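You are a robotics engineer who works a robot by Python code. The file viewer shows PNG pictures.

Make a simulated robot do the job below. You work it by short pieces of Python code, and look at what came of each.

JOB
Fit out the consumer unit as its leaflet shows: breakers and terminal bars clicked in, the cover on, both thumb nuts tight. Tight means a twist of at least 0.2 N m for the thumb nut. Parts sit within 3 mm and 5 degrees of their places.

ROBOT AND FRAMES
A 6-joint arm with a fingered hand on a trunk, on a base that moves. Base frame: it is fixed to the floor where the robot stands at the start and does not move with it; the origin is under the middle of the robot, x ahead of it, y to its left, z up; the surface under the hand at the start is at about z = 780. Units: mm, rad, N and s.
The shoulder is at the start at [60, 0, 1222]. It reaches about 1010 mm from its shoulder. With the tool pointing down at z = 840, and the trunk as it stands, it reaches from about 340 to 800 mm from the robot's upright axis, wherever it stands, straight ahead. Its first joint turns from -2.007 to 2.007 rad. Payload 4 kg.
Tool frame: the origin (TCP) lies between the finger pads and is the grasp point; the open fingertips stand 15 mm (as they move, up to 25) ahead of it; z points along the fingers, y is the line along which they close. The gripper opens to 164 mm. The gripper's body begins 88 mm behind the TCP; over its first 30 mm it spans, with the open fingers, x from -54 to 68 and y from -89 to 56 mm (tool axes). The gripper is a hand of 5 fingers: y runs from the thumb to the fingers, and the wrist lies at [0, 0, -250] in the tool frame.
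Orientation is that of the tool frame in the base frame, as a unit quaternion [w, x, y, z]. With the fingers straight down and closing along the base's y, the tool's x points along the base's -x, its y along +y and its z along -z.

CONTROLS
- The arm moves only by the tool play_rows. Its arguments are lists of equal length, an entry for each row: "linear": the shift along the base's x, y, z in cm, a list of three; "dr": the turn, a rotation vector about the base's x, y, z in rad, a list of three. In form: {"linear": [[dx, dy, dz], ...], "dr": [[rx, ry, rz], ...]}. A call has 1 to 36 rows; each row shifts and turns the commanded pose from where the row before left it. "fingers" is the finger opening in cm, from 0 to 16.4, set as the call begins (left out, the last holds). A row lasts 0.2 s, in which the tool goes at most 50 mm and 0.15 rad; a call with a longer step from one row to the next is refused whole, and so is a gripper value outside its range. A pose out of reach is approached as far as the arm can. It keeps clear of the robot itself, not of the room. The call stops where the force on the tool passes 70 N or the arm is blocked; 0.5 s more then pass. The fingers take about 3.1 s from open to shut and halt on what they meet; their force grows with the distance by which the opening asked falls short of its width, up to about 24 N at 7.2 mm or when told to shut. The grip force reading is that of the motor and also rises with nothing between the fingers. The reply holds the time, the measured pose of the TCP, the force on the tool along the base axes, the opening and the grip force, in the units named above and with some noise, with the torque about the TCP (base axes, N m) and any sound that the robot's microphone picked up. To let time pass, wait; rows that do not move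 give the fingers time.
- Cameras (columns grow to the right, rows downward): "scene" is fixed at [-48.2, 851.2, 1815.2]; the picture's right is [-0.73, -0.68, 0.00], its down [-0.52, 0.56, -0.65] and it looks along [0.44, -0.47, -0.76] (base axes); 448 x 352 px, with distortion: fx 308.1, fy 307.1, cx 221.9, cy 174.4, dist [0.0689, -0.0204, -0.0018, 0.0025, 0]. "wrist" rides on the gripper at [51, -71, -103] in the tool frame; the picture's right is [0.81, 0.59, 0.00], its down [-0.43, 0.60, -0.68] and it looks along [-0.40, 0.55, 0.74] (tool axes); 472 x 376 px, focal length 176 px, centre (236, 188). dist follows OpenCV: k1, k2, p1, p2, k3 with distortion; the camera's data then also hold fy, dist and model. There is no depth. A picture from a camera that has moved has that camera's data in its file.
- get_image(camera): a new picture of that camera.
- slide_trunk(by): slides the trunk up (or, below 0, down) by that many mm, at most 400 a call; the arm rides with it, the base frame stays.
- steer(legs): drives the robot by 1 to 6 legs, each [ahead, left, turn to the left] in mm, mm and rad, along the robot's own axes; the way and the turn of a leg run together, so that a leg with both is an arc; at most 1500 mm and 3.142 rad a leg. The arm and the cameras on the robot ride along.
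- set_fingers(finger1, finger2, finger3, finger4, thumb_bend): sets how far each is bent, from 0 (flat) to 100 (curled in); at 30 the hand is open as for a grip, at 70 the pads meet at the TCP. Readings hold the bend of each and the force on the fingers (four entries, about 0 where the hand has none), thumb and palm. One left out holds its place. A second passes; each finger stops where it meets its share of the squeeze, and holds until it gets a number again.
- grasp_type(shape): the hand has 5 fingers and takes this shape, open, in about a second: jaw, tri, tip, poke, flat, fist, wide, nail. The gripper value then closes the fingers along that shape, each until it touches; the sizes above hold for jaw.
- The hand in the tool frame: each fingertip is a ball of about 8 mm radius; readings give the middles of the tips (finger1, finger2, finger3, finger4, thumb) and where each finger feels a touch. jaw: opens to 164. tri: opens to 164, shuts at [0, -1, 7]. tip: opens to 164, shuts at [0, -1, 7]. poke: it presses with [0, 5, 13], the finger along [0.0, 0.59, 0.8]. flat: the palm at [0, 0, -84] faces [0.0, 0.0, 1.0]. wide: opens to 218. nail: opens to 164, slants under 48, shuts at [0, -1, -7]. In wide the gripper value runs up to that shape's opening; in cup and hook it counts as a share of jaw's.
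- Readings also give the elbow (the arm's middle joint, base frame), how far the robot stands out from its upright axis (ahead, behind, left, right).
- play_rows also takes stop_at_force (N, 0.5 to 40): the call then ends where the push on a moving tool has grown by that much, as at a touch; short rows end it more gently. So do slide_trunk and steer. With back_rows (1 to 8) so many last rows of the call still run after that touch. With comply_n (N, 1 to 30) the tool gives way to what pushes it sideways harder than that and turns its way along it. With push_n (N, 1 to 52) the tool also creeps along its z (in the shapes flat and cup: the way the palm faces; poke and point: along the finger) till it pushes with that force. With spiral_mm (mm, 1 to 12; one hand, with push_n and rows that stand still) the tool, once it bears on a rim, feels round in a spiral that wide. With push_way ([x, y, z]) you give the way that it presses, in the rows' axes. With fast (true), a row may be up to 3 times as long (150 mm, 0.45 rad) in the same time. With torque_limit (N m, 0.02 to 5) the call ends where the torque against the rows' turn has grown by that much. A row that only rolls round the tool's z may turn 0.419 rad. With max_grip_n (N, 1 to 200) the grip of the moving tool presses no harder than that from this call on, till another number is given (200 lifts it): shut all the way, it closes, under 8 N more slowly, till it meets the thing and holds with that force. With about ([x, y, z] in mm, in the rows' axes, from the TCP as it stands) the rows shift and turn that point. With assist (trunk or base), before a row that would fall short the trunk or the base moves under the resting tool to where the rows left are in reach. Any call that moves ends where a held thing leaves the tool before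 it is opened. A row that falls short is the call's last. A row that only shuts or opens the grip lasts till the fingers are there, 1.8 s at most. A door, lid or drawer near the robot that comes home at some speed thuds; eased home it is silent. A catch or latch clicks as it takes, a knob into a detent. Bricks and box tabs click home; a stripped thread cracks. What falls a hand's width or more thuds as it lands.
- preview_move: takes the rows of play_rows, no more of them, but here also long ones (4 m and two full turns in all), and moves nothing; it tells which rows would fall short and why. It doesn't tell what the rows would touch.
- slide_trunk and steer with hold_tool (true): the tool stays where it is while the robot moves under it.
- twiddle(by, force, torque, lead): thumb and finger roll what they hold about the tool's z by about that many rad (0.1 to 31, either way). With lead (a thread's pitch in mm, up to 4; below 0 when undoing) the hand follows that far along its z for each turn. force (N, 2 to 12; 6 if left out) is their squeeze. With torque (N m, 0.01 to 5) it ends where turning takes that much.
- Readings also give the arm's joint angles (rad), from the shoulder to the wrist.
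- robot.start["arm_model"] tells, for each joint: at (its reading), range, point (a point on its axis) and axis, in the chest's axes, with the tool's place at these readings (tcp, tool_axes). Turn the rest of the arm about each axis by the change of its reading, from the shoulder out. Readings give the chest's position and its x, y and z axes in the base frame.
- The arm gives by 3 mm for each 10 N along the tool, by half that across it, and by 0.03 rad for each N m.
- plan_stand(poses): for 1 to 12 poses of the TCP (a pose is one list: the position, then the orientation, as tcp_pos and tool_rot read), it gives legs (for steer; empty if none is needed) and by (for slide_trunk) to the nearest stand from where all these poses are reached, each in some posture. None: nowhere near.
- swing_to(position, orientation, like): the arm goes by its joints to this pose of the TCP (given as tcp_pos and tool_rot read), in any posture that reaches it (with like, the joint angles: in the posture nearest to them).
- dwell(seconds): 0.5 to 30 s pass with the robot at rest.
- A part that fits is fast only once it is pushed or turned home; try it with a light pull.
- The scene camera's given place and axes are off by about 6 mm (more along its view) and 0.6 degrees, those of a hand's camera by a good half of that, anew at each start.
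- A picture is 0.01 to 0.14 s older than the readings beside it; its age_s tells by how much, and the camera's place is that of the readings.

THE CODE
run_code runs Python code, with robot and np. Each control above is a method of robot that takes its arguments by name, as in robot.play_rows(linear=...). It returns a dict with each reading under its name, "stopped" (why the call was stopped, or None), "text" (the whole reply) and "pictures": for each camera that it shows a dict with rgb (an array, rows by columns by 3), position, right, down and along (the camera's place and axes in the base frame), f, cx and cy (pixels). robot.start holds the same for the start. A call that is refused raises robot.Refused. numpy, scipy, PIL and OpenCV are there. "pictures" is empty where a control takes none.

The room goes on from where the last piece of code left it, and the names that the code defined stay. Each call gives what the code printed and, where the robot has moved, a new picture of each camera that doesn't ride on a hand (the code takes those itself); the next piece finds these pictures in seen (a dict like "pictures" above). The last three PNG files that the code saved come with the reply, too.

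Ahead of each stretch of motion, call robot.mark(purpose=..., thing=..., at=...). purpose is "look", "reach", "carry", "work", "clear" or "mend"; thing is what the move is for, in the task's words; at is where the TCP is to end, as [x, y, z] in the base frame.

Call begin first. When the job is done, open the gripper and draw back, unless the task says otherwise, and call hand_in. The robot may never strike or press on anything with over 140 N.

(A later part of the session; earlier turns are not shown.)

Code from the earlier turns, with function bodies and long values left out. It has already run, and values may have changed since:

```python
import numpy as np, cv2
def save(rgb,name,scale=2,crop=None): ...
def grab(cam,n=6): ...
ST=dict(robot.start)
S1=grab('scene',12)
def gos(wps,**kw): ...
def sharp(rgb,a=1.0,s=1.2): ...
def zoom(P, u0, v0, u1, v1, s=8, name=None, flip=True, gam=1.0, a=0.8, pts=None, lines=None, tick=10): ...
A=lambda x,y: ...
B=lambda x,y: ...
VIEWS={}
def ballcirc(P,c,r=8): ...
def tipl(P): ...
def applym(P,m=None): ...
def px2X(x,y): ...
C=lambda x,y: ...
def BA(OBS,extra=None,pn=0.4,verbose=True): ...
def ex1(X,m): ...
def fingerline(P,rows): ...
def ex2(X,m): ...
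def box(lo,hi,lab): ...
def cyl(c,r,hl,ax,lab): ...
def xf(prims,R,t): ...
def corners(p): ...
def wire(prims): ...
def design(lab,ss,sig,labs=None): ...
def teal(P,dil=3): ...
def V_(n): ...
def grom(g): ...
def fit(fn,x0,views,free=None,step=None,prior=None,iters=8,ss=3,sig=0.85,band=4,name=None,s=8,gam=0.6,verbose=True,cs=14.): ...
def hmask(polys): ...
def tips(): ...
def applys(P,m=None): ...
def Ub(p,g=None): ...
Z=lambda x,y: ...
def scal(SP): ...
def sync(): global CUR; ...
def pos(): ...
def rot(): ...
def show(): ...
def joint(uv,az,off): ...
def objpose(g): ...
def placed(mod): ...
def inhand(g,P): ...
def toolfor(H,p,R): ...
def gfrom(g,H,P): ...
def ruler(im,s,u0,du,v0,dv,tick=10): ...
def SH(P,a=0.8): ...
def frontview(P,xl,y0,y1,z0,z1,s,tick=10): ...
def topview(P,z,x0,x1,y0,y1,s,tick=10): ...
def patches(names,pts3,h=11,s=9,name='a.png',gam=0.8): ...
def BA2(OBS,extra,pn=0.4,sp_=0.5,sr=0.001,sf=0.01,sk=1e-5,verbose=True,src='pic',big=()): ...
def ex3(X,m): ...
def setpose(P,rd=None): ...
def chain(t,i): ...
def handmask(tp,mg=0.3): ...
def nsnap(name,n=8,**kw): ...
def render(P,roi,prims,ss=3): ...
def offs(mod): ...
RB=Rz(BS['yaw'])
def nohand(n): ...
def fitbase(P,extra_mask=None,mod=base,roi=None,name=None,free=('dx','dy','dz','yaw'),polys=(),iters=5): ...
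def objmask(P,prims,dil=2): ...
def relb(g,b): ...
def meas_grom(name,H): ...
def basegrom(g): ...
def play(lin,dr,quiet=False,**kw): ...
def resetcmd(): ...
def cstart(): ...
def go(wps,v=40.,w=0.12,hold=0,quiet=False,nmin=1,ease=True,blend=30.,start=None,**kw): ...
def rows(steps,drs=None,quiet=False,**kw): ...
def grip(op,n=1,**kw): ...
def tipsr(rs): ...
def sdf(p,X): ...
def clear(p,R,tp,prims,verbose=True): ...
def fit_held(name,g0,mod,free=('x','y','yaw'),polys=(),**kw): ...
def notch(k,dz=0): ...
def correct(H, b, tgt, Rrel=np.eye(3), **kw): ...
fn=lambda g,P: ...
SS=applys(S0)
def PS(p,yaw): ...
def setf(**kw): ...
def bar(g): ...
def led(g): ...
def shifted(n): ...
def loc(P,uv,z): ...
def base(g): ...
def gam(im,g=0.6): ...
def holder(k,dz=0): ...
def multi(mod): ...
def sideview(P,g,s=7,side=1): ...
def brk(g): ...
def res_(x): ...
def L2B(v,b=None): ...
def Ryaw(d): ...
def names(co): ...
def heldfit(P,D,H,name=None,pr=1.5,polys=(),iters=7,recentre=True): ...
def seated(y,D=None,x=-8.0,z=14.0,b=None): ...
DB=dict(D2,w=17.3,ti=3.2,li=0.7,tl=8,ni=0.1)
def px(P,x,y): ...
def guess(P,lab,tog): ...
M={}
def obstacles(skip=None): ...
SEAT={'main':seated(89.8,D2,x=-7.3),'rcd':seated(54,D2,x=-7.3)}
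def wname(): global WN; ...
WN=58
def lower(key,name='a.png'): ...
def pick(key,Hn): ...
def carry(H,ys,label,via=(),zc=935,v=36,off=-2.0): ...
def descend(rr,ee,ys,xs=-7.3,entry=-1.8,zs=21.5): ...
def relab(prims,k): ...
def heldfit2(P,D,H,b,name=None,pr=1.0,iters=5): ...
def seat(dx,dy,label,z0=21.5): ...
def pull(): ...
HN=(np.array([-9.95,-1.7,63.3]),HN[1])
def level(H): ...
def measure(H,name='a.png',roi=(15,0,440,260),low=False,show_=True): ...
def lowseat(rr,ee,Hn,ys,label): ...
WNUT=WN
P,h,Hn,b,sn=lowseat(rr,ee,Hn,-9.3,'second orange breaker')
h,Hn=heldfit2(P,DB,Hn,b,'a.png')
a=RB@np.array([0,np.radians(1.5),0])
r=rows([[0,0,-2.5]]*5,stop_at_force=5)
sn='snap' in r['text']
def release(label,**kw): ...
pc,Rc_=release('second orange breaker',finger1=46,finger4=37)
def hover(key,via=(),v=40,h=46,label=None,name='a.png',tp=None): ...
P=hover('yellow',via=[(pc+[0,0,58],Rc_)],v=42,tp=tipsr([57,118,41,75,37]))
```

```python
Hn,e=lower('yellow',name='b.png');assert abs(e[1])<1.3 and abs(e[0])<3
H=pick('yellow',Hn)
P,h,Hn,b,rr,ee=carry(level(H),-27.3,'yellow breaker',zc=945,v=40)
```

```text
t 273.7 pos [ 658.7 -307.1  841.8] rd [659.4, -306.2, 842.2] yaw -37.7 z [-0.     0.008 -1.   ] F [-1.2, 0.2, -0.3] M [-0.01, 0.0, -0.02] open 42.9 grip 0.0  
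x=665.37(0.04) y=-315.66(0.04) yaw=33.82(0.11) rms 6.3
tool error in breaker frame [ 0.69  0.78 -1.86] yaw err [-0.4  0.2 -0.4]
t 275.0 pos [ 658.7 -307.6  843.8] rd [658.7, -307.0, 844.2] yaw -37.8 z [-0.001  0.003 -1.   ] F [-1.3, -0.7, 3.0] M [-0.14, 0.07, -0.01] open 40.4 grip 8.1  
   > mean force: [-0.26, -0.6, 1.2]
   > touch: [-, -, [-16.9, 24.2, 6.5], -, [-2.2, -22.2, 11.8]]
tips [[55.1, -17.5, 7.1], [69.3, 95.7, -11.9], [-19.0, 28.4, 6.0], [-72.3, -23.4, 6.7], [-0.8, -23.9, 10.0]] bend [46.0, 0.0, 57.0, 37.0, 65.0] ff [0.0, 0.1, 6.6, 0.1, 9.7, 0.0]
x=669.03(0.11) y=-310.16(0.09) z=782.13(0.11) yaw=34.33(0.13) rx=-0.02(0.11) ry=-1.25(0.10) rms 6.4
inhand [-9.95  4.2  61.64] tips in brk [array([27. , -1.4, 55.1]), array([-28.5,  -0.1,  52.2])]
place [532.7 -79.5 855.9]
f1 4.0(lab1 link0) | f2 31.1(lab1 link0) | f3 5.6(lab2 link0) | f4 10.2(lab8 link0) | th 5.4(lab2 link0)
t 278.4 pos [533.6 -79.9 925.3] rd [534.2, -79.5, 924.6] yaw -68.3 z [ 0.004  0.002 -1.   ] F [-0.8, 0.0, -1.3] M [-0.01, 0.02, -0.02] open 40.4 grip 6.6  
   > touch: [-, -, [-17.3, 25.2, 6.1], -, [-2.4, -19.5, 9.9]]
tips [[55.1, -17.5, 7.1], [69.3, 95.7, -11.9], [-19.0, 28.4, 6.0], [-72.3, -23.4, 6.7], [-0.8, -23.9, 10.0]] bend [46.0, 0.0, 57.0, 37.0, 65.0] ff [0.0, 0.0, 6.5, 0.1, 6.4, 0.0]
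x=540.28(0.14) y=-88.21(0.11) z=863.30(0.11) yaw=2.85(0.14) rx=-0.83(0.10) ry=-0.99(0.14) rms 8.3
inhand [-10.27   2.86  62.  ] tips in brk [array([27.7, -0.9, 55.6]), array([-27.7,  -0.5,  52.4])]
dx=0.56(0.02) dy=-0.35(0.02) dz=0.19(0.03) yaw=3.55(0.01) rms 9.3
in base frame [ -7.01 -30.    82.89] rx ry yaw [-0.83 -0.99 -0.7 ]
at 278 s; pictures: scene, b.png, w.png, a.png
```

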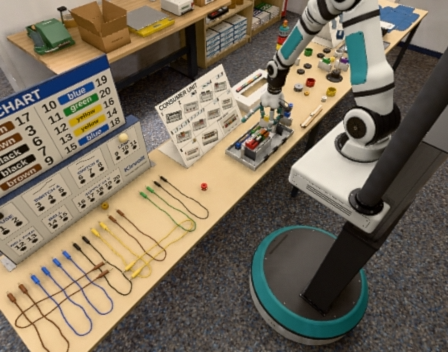

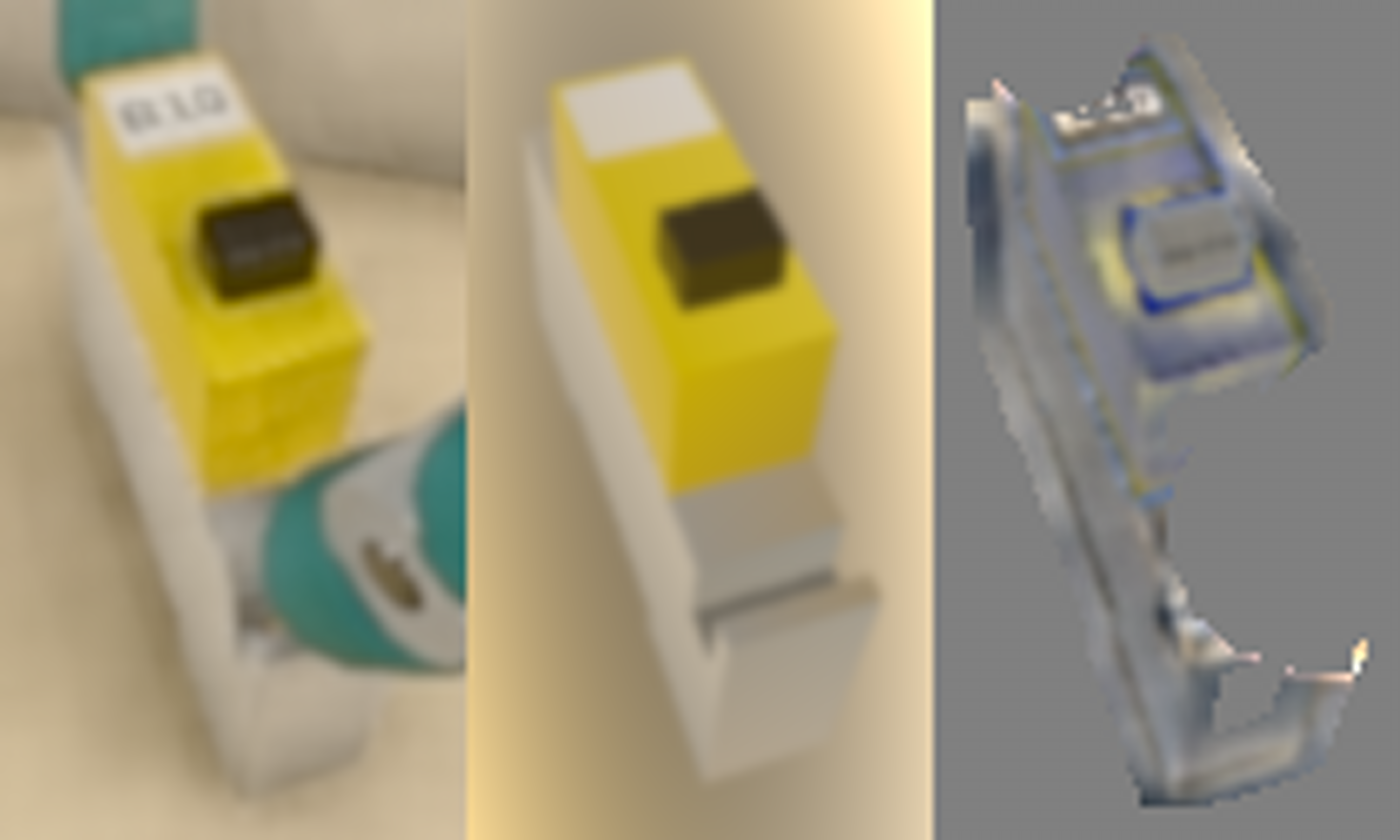

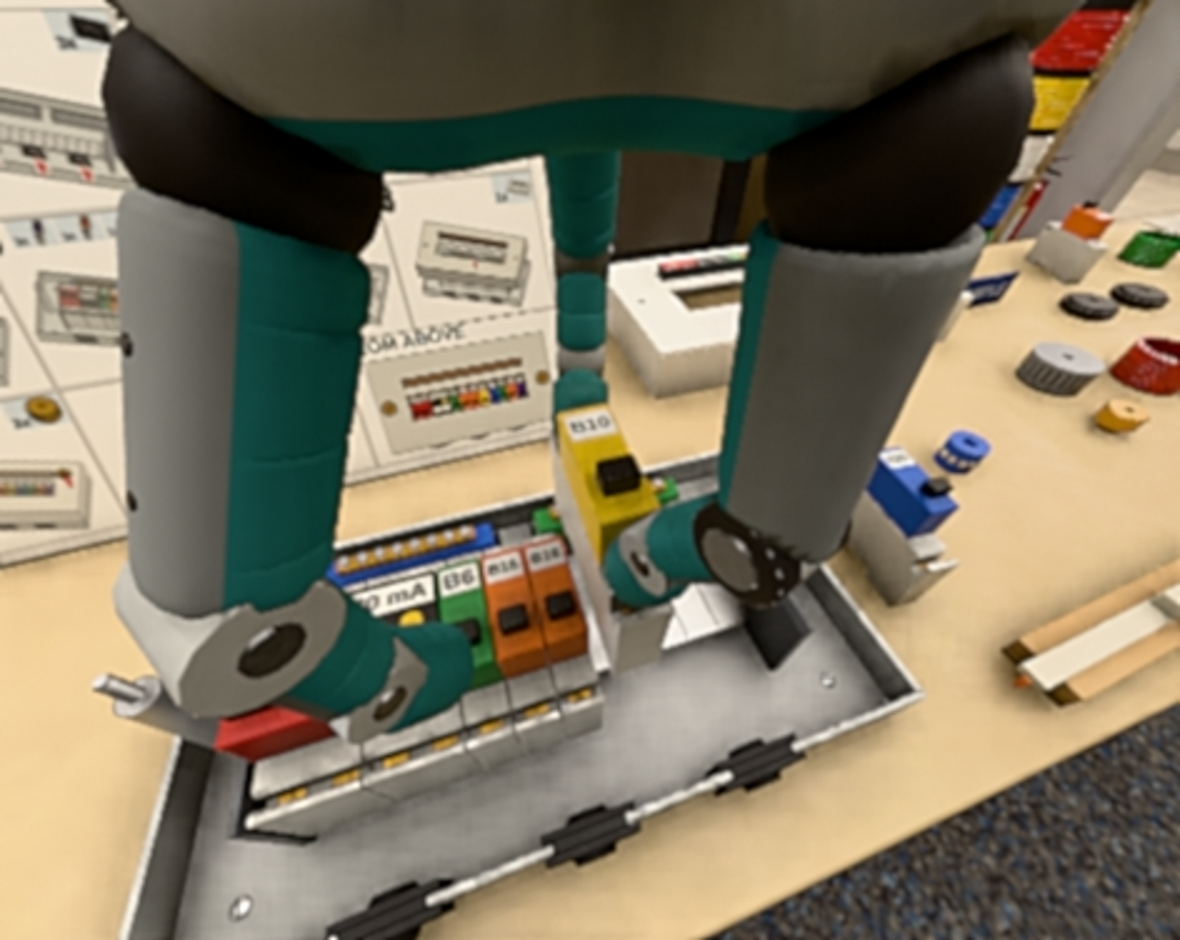

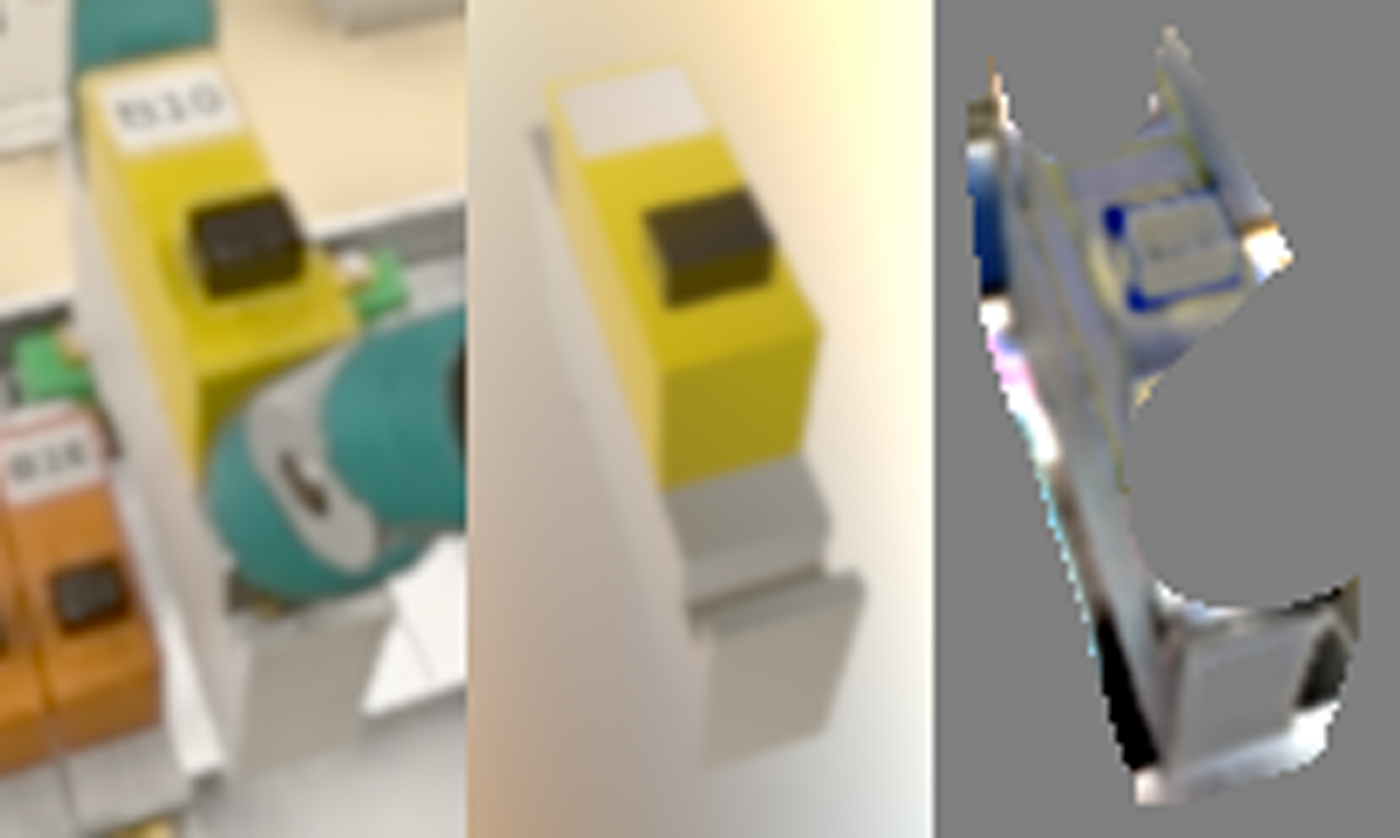

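```python
def descend(rr,ee,ys,xs=-8.2,entry=-1.8,zs=24):
    yp=rr[1]-35*np.radians(ee[0]);xp=rr[0];ymax=max(rr[1],yp)
    d0=np.array([xs-xp,ys+entry-ymax,0]);dz=zs-rr[2];d1=ys-(yp+d0[1])
    steps=[L2B(d0/2+[0,0,-1.5]),L2B(d0/2+[0,0,-3.5])];rest=dz+5+13.5;n=int(np.ceil(-rest/5));steps+=[L2B([0,0,rest/n])]*n+[L2B([0,d1/3,-4.5])]*3
    yw=-np.radians(ee[2])*0.7 if abs(ee[2])>0.6 else 0
    return rows(steps,[[0,0,yw/2]]*2+[[0,0,0]]*(len(steps)-2),stop_at_force=4)
def seat(dx,dy,label,z0=24):
    pc,_=sync();robot.mark(purpose='work',thing=label,at=(pc+[0,0,14-z0]).round().tolist())
    n=int(np.ceil((z0-11-2)/2.5))
    r=rows([L2B([dx,dy,-0.7]),[0,0,-1.3]]+[[0,0,-2.5]]*n,stop_at_force=5)
    return 'snap' in r['text']
def lowseat(rr,ee,Hn,ys,label):
    r=descend(rr,ee,ys)
    if r['stopped']: print('TOUCH on the way');return None
    H0=Hn;P,h,Hn,b,rr,ee=measure(Hn,roi=(15,20,460,260),low=True,show_=False)
    r0=RB.T@(objpose(gfrom(DB,H0,P))[0]-objpose(b)[0])
    yt=ys+0.5*h['ny'];yp=rr[1]-28*np.radians(ee[0]);dx=(-7.0+0.5*h['nx']-rr[0]-8.2-r0[0])/2;dy=yt-yp
    print('dx,dy',round(dx,2),round(dy,2))
    if abs(dx)>3 or abs(dy)>2.5 or abs(ee[0])>3.5 or abs(ee[2])>3: print('OFF');return P,h,Hn,b,False
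    sn=seat(dx,dy*0.7,label,rr[2]);print('snap',sn)
    return P,h,Hn,b,sn
P,h,Hn,b,sn=lowseat(rr,ee,Hn,-27.3,'yellow breaker')
```

```text
t 281.6 pos [531.7 -78.  868. ] rd [532.7, -77.7, 867.9] yaw -68.3 z [ 0.004  0.002 -1.   ] F [0.0, -0.5, -1.2] M [0.02, 0.02, 0.01] open 40.4 grip 6.4  
   > touch: [-, -, [-17.6, 24.8, 5.5], -, [-2.2, -18.7, 10.3]]
dx=-0.16(0.02) dy=-0.66(0.03) dz=0.71(0.03) yaw=3.46(0.01) rms 9.1
as before: in base frame [ -8.03 -27.73  25.06] rx ry yaw [-0.81 -0.99 -0.64]
x=539.47(0.16) y=-85.92(0.11) z=806.00(0.11) yaw=3.18(0.16) rx=0.19(0.12) ry=-1.78(0.13) nx=0.08(0.04) ny=-0.39(0.05) rms 7.9
in base frame [ -6.91 -27.41  25.07] rx ry yaw [ 0.19 -1.78 -0.29]
dx,dy -0.11 0.01
t 283.7 pos [532.6 -77.8 856.6] rd [533.2, -78.2, 856.6] yaw -68.3 z [ 0.004  0.001 -1.   ] F [1.3, -1.2, -0.6] M [-0.01, 0.06, 0.01] open 40.3 grip 5.9 STOP stopped in row 7: the force on the tool changed by as much as was asked; the commanded pose now lies on the row's line, as far along as the tool got
   > touch: [-, -, [-17.6, 23.3, 6.5], -, [-2.2, -18.0, 10.3]]
   > heard: snap
   > stopped in row 7: the force on the tool changed by as much as was asked; the commanded pose now lies on the row's line, as far along as the tool got
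snap True
at 284 s; pictures: scene, a.png
```

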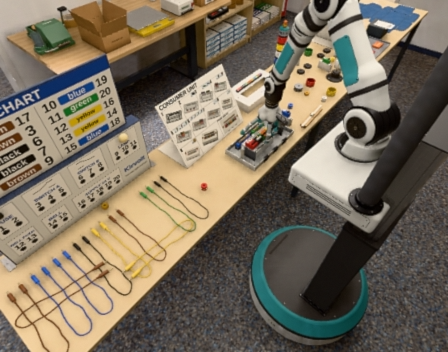

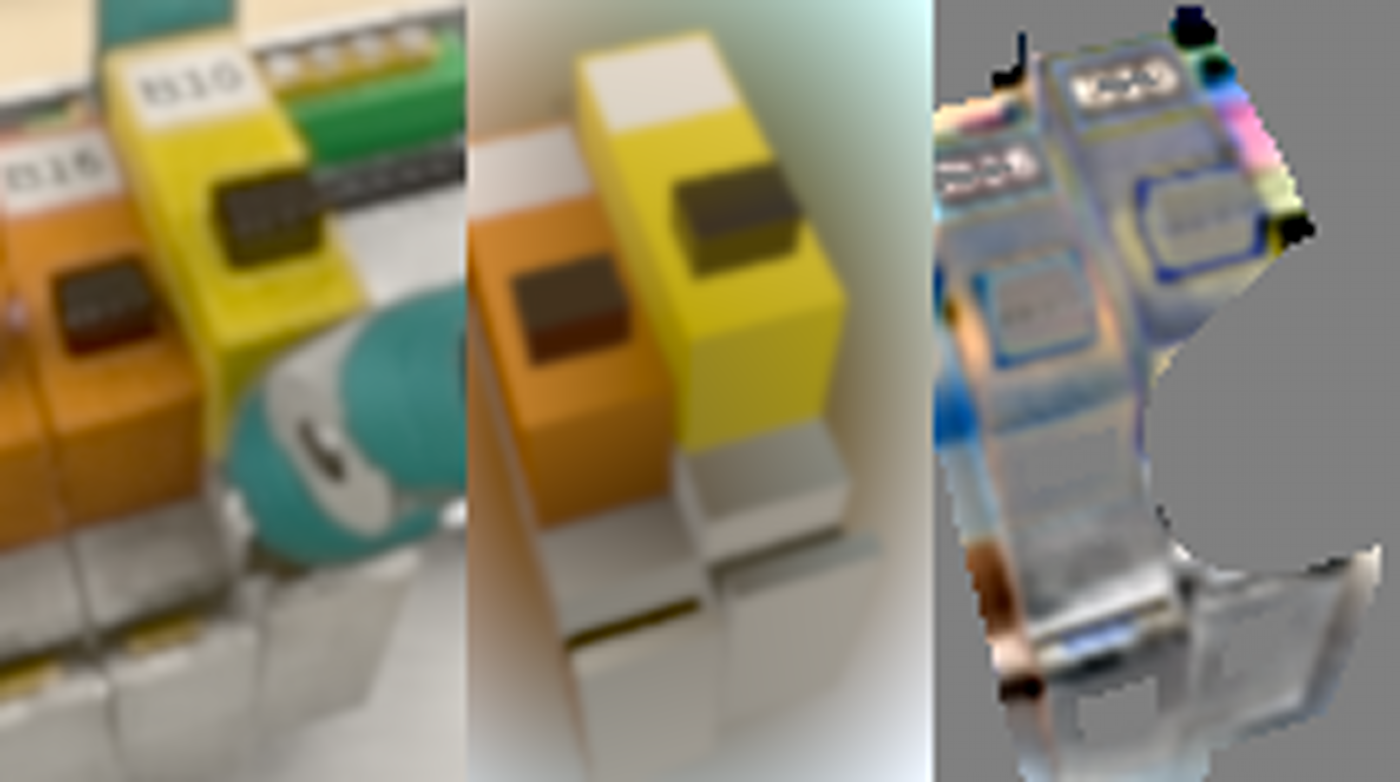

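```python
assert pull()
pc,Rc_=release('yellow breaker',finger1=0);SEAT['yellow']=seated(-27.3,DB,x=-7.2)
P=hover('blue',via=[(pc+[0,0,60],Rc_)],v=42,tp=tipsr([118,118,41,75,37]));tips()
```

```text
t 285.2 pos [531.7 -78.  859.4] rd [531.5, -78.6, 859.1] yaw -68.3 z [ 0.001  0.004 -1.   ] F [0.7, 0.1, -6.9] M [0.09, 0.07, 0.05] open 40.2 grip 5.4  
   > mean force: [1.2, 0.14, -7.78]
   > touch: [-, -, [-18.6, 24.7, 7.3], -, [-1.5, -17.0, 9.1]]
pull -7.78
t 286.5 pos [532.2 -77.9 861.9] rd [532.1, -77.7, 862.7] yaw -68.3 z [ 0.003  0.    -1.   ] F [0.6, 0.3, -1.0] M [-0.02, -0.03, -0.01] open 68.6 grip 0.0  
   > mean force: [0.03, -0.1, -1.48]
tips [[82.1, -26.7, 3.0], [69.3, 95.7, -11.9], [-24.1, 34.0, 6.0], [-72.3, -23.4, 6.7], [-0.2, -35.5, 6.5]] bend [32.0, 0.0, 54.0, 37.0, 56.0] ff [0.0, 0.0, 0.1, 0.1, 0.1, 0.0]
grasp [ 557.1 -256.1  843.7]
f1 16.6(lab8 link0) | f2 38.2(lab2 link0) | f3 54.8(lab4 link0) | f4 109.9(lab4 link0) | th 48.3(lab4 link0)
t 289.4 pos [ 555.8 -257.2  889.4] rd [555.8, -257.1, 889.8] yaw -73.0 z [-0.003 -0.003 -1.   ] F [-0.7, 0.1, 0.4] M [0.01, 0.0, -0.01] open 97.9 grip 0.0  
x=559.22(0.04) y=-266.96(0.06) yaw=-1.88(0.16) rms 6.8
tips [[111.1, -35.5, -11.2], [69.3, 95.7, -11.9], [-24.1, 34.0, 6.0], [-72.3, -23.4, 6.7], [-0.7, -36.8, 6.6]] bend [2.0, 0.0, 54.0, 37.0, 56.0] ff [0.0, 0.0, 0.1, 0.0, 0.0, 0.0]
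at 289 s; pictures: scene, a.png, w.png
```

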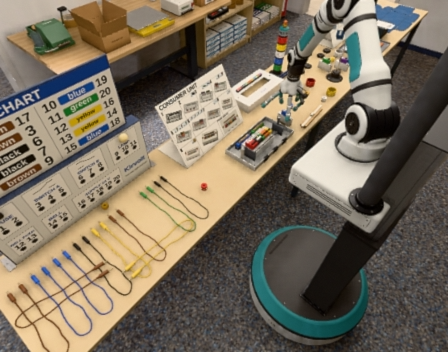

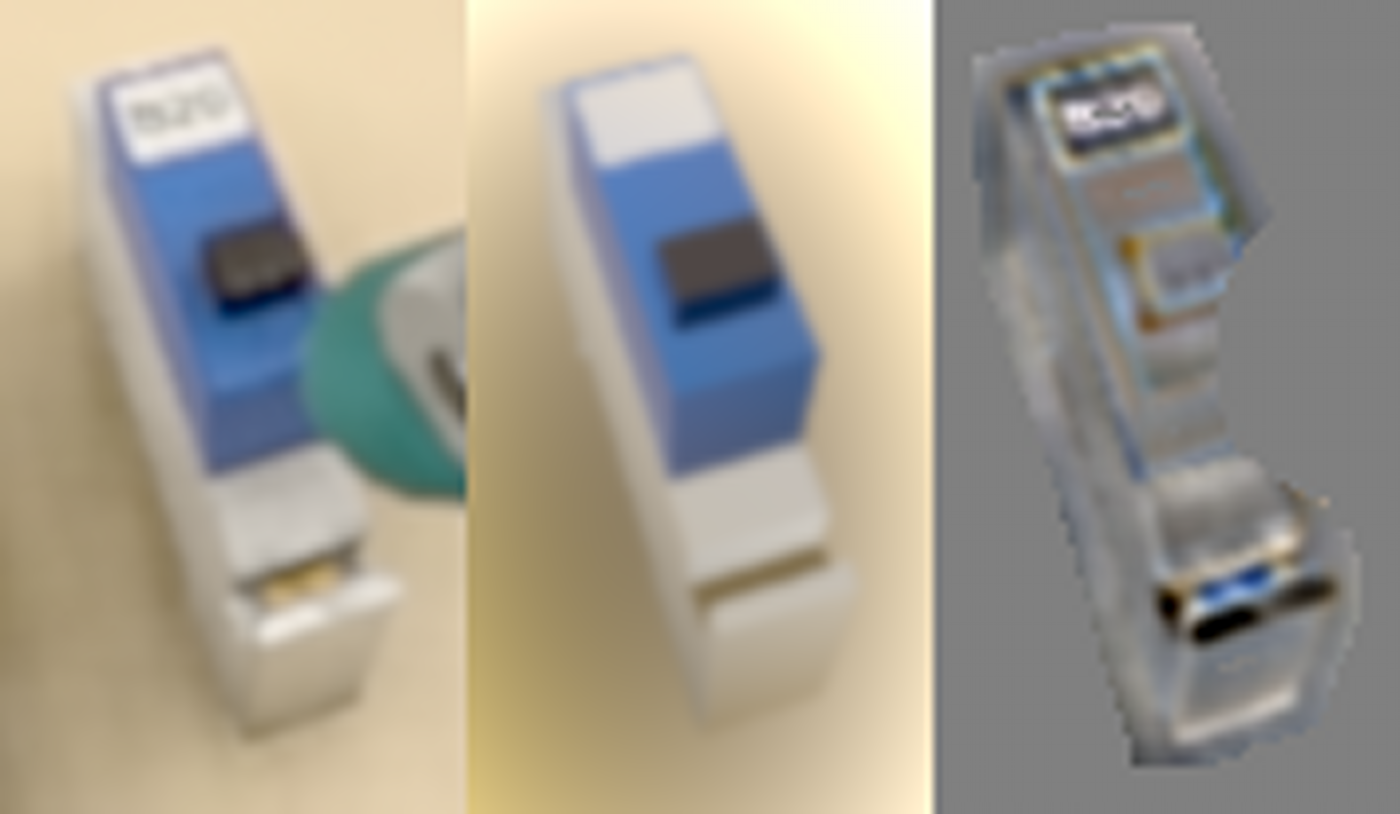

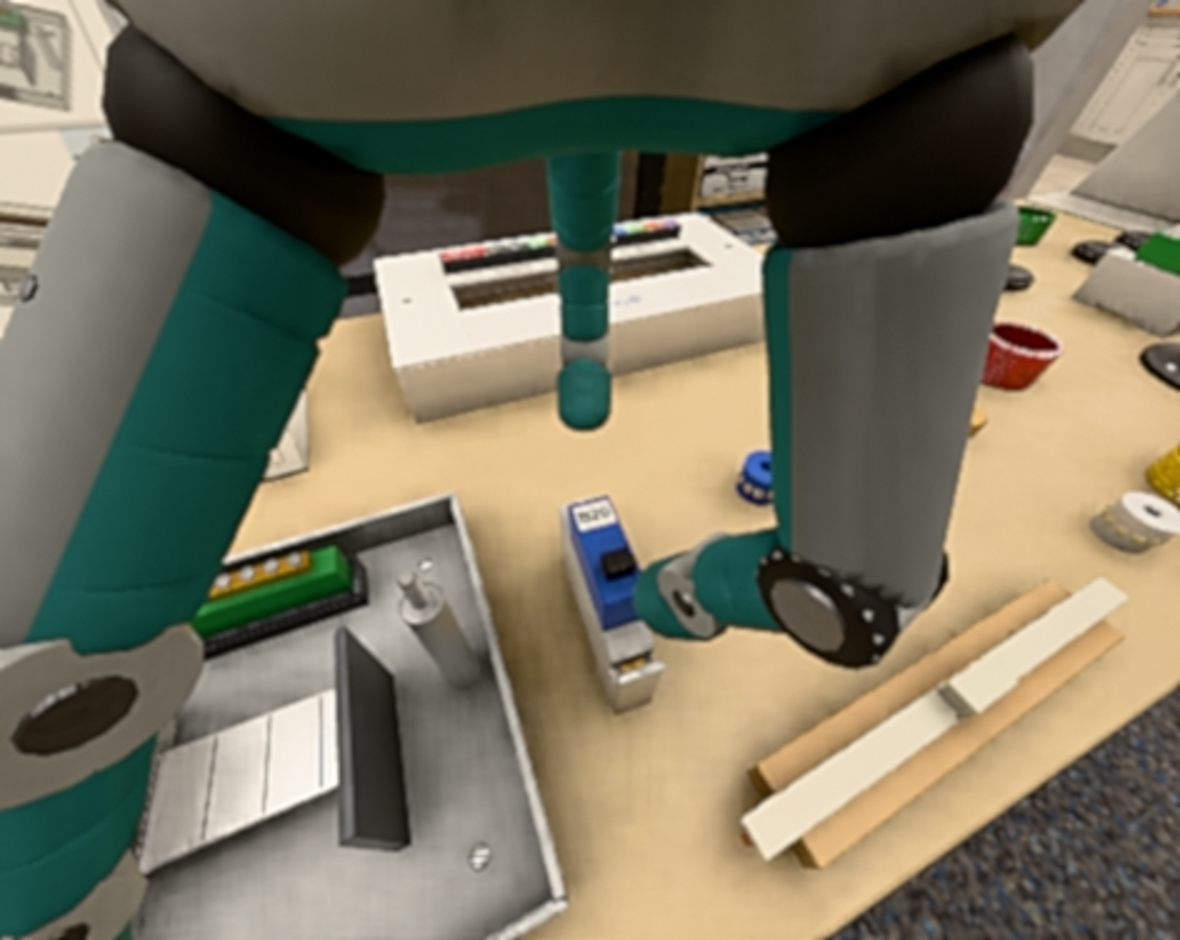

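```python
Hn,e=lower('blue',name=None);assert abs(e[1])<1.3 and abs(e[0])<3
H=pick('blue',Hn)
P,h,Hn,b,rr,ee=carry(level(H),-45.3,'blue breaker',zc=950,v=36)
```

```text
t 290.8 pos [ 557.9 -255.3  843.6] rd [558.3, -255.8, 843.8] yaw -74.1 z [-0.     0.005 -1.   ] F [0.3, 0.1, -0.1] M [-0.04, -0.03, 0.01] open 97.9 grip 0.0  
x=559.88(0.05) y=-266.83(0.04) yaw=-1.73(0.11) rms 6.1
tool error in breaker frame [-0.83  1.43 -0.07] yaw err [-0.3 -0.   0.3]
Traceback (most recent call last):
  File "code137", line 1, in <module>
    Hn,e=lower('blue',name=None);assert abs(e[1])<1.3 and abs(e[0])<3
                                        ^^^^^^^^^^^^^^^^^^^^^^^^^^^^^
AssertionError
at 291 s; pictures: scene
```

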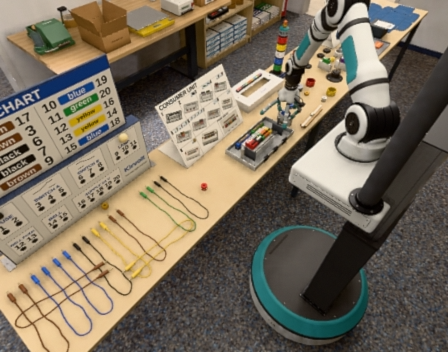

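```python
H=pick('blue',Hn)
P,h,Hn,b,rr,ee=carry(level(H),-45.3,'blue breaker',zc=950,v=36)
```

```text
t 292.0 pos [ 557.8 -255.2  844.9] rd [558.1, -256.1, 844.6] yaw -74.0 z [-0.003  0.003 -1.   ] F [-0.6, -0.8, 1.6] M [-0.04, 0.14, 0.02] open 99.0 grip 7.1  
   > mean force: [-0.4, 0.07, 0.43]
   > touch: [-, -, [-16.8, 22.8, 5.8], -, [-2.5, -19.5, 10.1]]
tips [[111.1, -35.5, -11.2], [69.3, 95.7, -11.9], [-19.0, 27.7, 5.8], [-72.3, -23.4, 6.7], [0.1, -25.2, 10.0]] bend [2.0, 0.0, 58.0, 37.0, 65.0] ff [0.0, 0.0, 6.5, 0.0, 7.3, 0.0]
x=561.58(0.15) y=-266.41(0.10) z=781.67(0.12) yaw=-2.97(0.15) rx=-1.37(0.11) ry=0.23(0.13) rms 6.3
inhand [-12.07   0.69  63.16] tips in brk [array([27.8,  0.7, 57.4]), array([-28.5,   1.7,  53.2])]
place [535.1 -95.4 857.4]
f1 39.0(lab1 link0) | f2 32.1(lab1 link0) | f3 3.8(lab2 link0) | f4 8.8(lab8 link0) | th 3.6(lab2 link0)
t 295.0 pos [535.  -95.9 928.6] rd [535.2, -96.0, 929.1] yaw -67.6 z [-0.002  0.002 -1.   ] F [1.0, 0.8, -0.6] M [-0.01, 0.05, 0.0] open 99.0 grip 6.2  
   > touch: [-, -, [-16.7, 24.1, 6.1], -, [-1.7, -18.5, 10.2]]
tips [[111.1, -35.5, -11.2], [69.3, 95.7, -11.9], [-18.5, 29.2, 5.8], [-72.3, -23.4, 6.7], [0.7, -23.8, 9.6]] bend [2.0, 0.0, 57.0, 37.0, 65.0] ff [0.0, 0.1, 6.6, 0.1, 6.7, 0.0]
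x=542.40(0.14) y=-106.39(0.11) z=864.97(0.11) yaw=3.90(0.13) rx=-1.31(0.12) ry=-1.08(0.13) rms 7.8
inhand [-12.72   2.91  63.62] tips in brk [array([28. ,  1.4, 57.3]), array([-28.4,   2.8,  54.7])]
dx=-0.30(0.02) dy=-0.48(0.04) dz=0.17(0.04) yaw=3.39(0.01) rms 9.4
in base frame [ -5.03 -48.21  84.59] rx ry yaw [-1.31 -1.08  0.5 ]
at 295 s; pictures: scene, w.png, a.png
```

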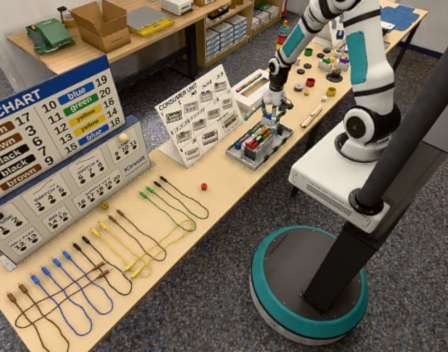

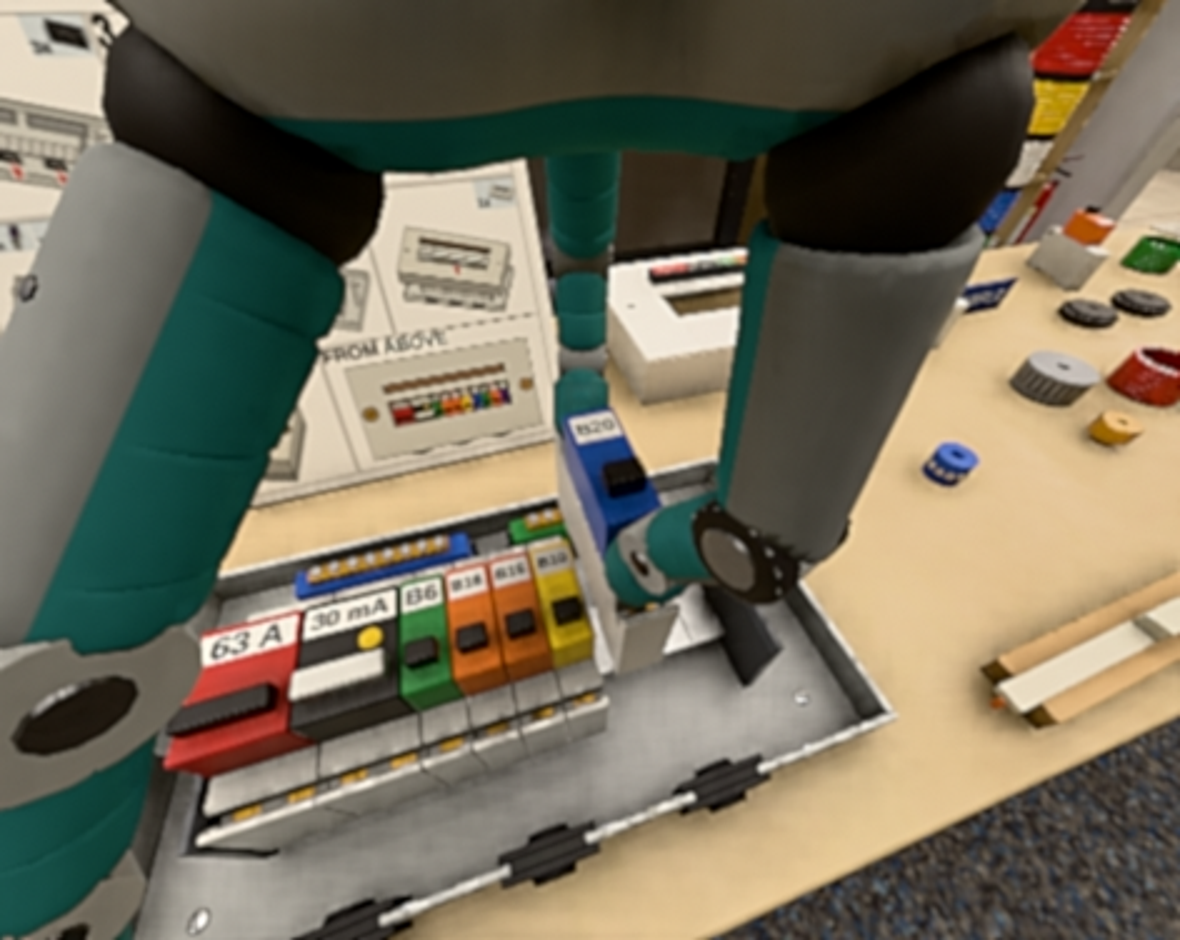

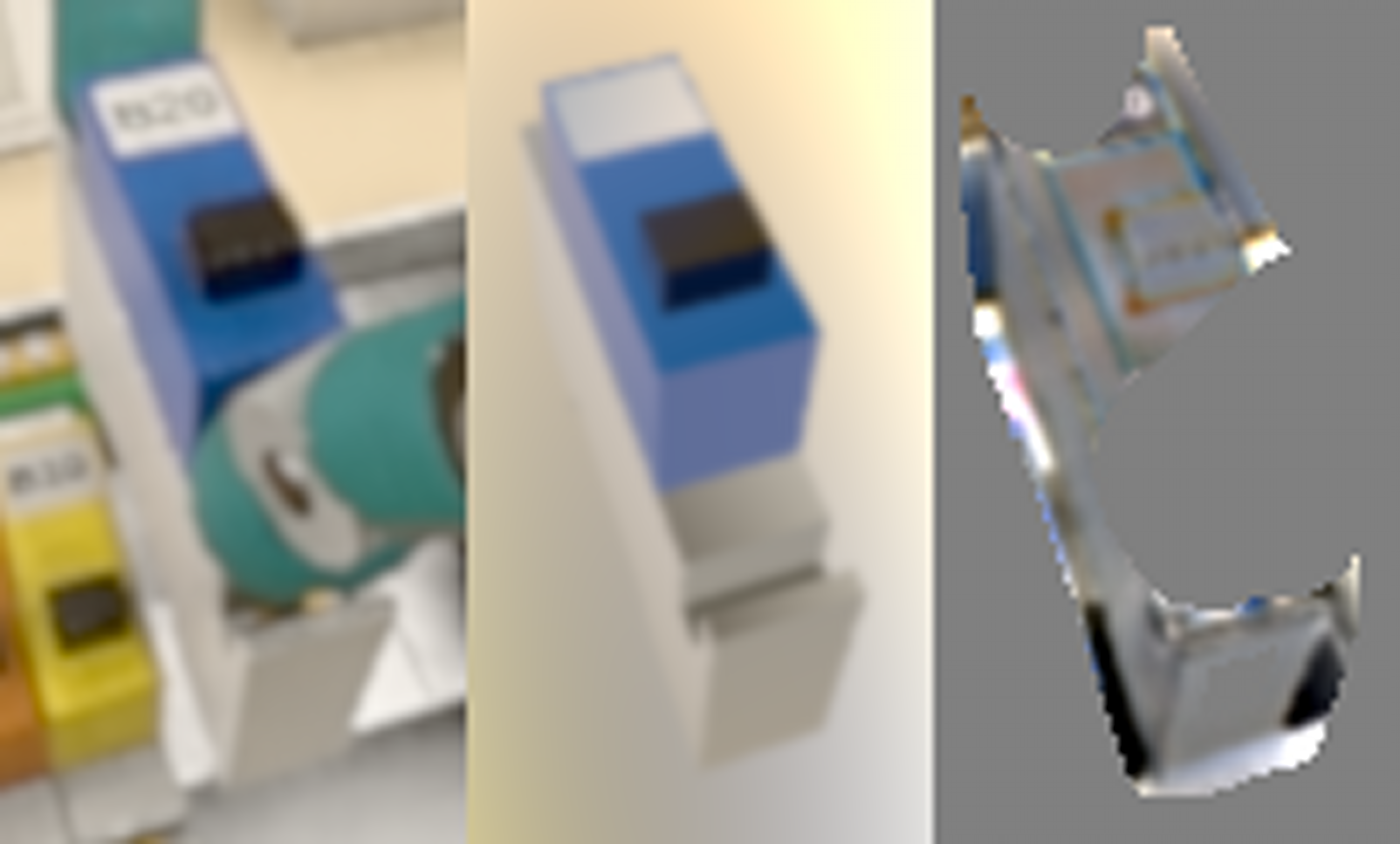

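```python
P,h,Hn,b,sn=lowseat(rr,ee,Hn,-45.3,'blue breaker')
S2=applys(grab('scene',10))
zoom(S2,270,10,390,110,s=11,name='c.png',flip=False)
```

```text
t 298.7 pos [532.4 -93.7 868.8] rd [531.8, -93.6, 869.2] yaw -67.7 z [ 0.     0.002 -1.   ] F [1.6, -3.7, -0.4] M [-0.04, -0.01, 0.01] open 99.0 grip 6.3  
   > touch: [-, -, [-17.6, 22.6, 6.1], -, [-1.3, -18.8, 9.5]]
dx=0.15(0.02) dy=-0.66(0.03) dz=1.12(0.04) yaw=3.45(0.01) rms 9.1
as before: in base frame [ -7.83 -45.75  23.81] rx ry yaw [-1.35 -1.22  0.34]
x=540.76(0.16) y=-105.17(0.14) z=804.92(0.11) yaw=3.16(0.19) rx=-0.71(0.13) ry=-1.67(0.14) nx=-0.06(0.04) ny=-0.72(0.04) rms 8.0
in base frame [ -7.07 -46.68  23.57] rx ry yaw [-0.71 -1.67 -0.29]
dx,dy -0.15 0.68
t 300.7 pos [532.8 -93.7 858.8] rd [533.2, -93.5, 858.2] yaw -67.5 z [ 0.001  0.004 -1.   ] F [2.4, -4.0, -2.1] M [-0.04, -0.01, 0.01] open 99.1 grip 5.7 STOP stopped in row 7: the force on the tool changed by as much as was asked; the commanded pose now lies on the row's line, as far along as the tool got
   > touch: [-, -, [-19.1, 24.6, 5.8], -, [-1.6, -17.0, 9.1]]
   > heard: snap
   > stopped in row 7: the force on the tool changed by as much as was asked; the commanded pose now lies on the row's line, as far along as the tool got
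snap True
at 301 s; pictures: scene, a.png, c.png
```

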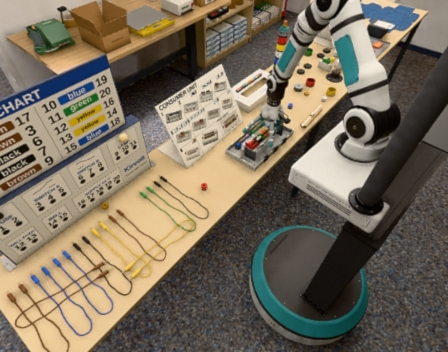

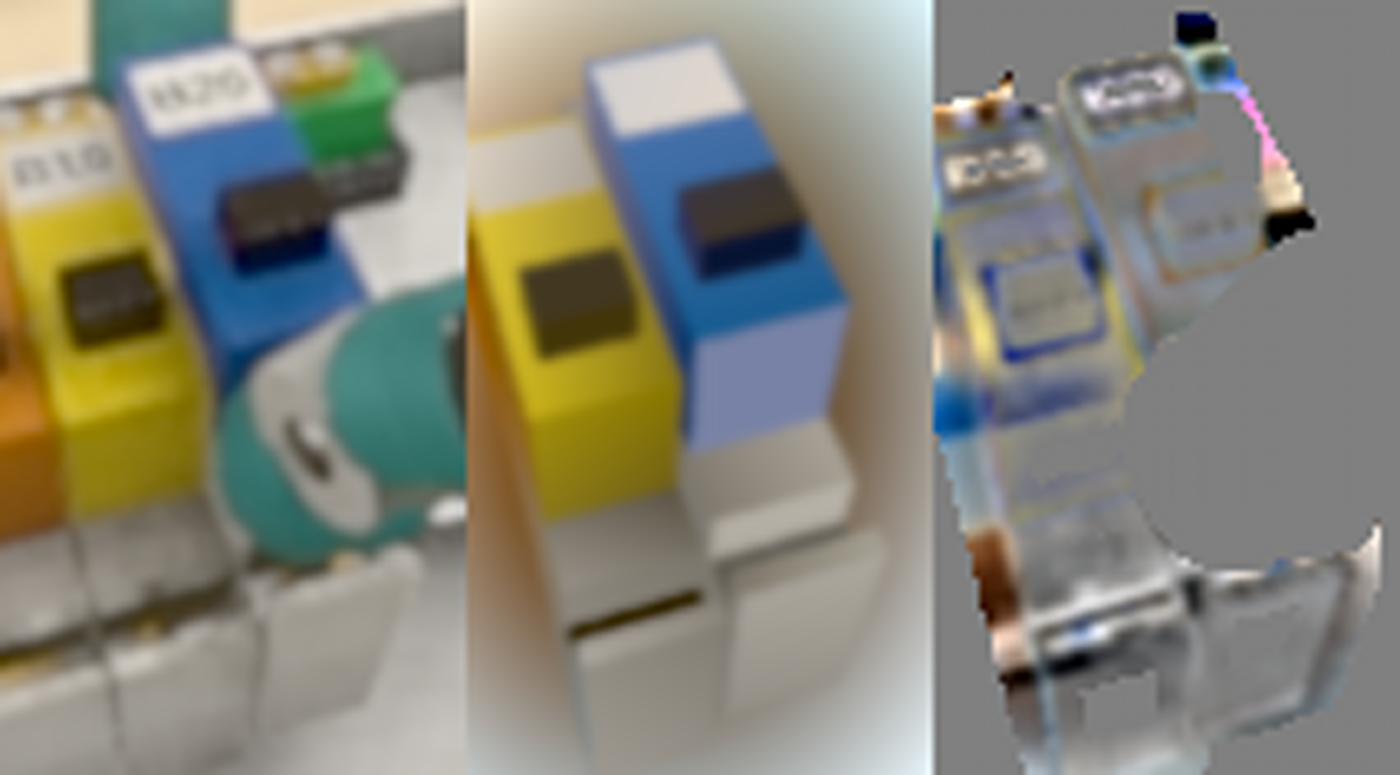

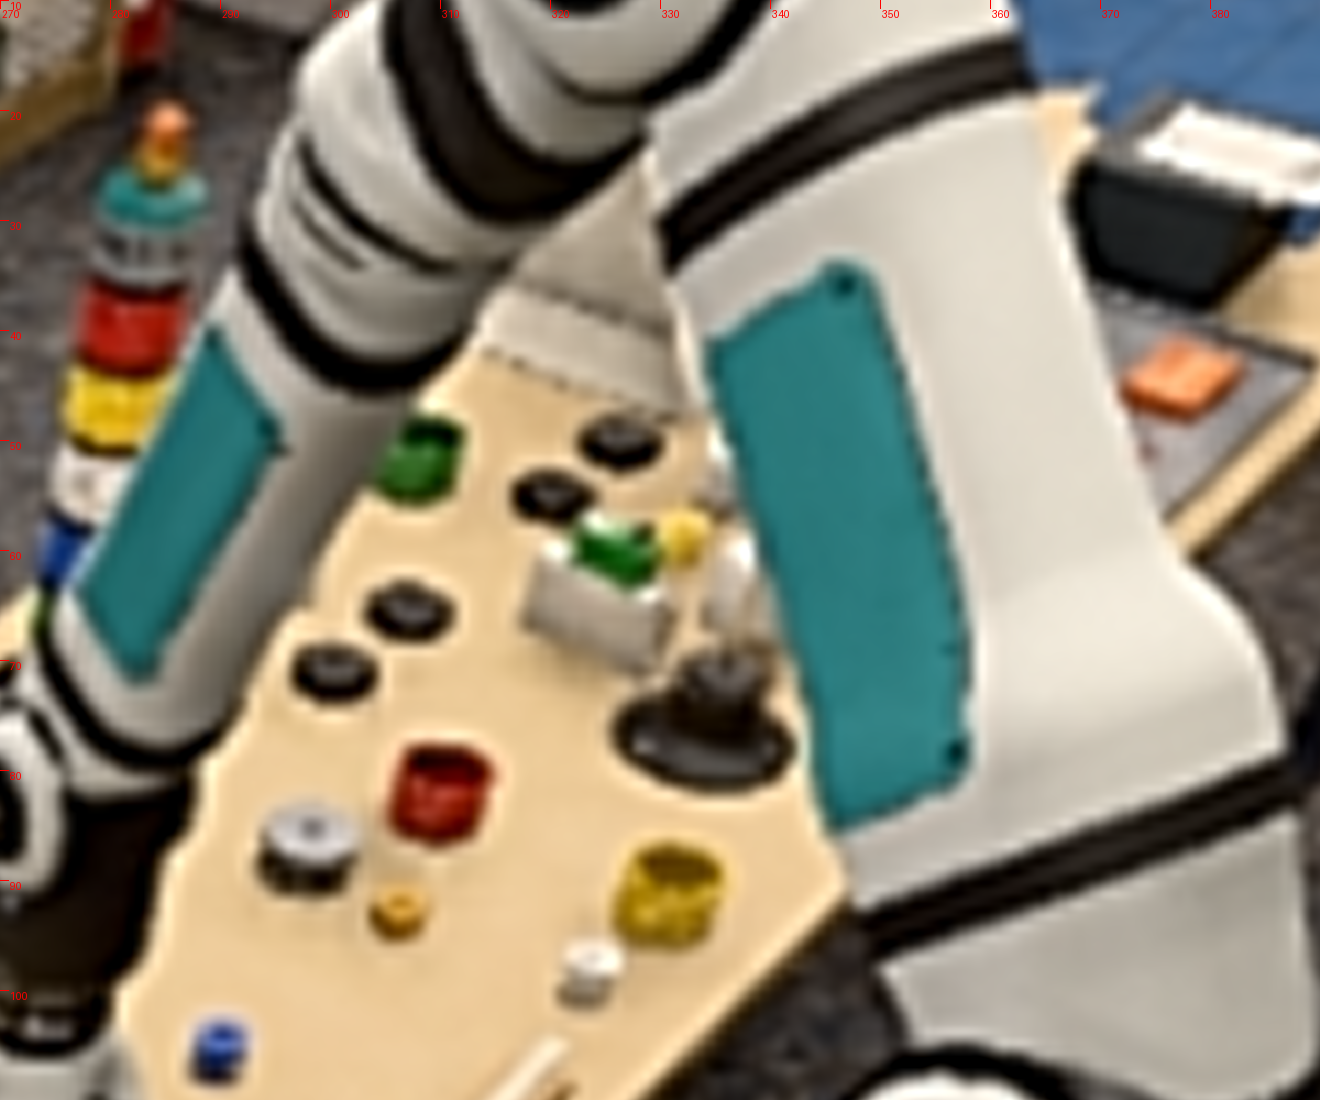

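```python
print(WN,WNUT,[ (n,V_(n)['pt'].round(0).tolist()) for n in VIEWS if n[0]=='W' and int(n[1:])>56 and V_(n)['pt'][2]>880])
Pn=V_('W%d'%WNUT)
zoom(Pn,0,170,100,290,s=9,name='a.png',gam=0.9)
zoom(V_('W%d'%(WN-1)),0,190,110,376,s=6,name='b.png',gam=0.9)
for n,P_ in(('SS',SS),('S1',S1)): print(n,P_['position'])
zoom(SS,270,0,390,100,s=11,name='c.png',flip=False)
```

```text
86 71 [('W57', [551.0, 15.0, 950.0]), ('W58', [549.0, -285.0, 949.0]), ('W59', [669.0, -237.0, 890.0]), ('W62', [530.0, -27.0, 929.0]), ('W66', [556.0, -317.0, 888.0]), ('W69', [531.0, -44.0, 930.0]), ('W71', [587.0, -449.0, 891.0]), ('W74', [532.0, -61.0, 929.0]), ('W77', [655.0, -307.0, 890.0]), ('W80', [534.0, -80.0, 925.0]), ('W82', [556.0, -257.0, 889.0]), ('W85', [535.0, -96.0, 929.0])]
SS [ -50.51815078  854.11665612 1817.07951182]
S1 [ -48.2  851.2 1815.2]
at 301 s; pictures: a.png, b.png, c.png
```

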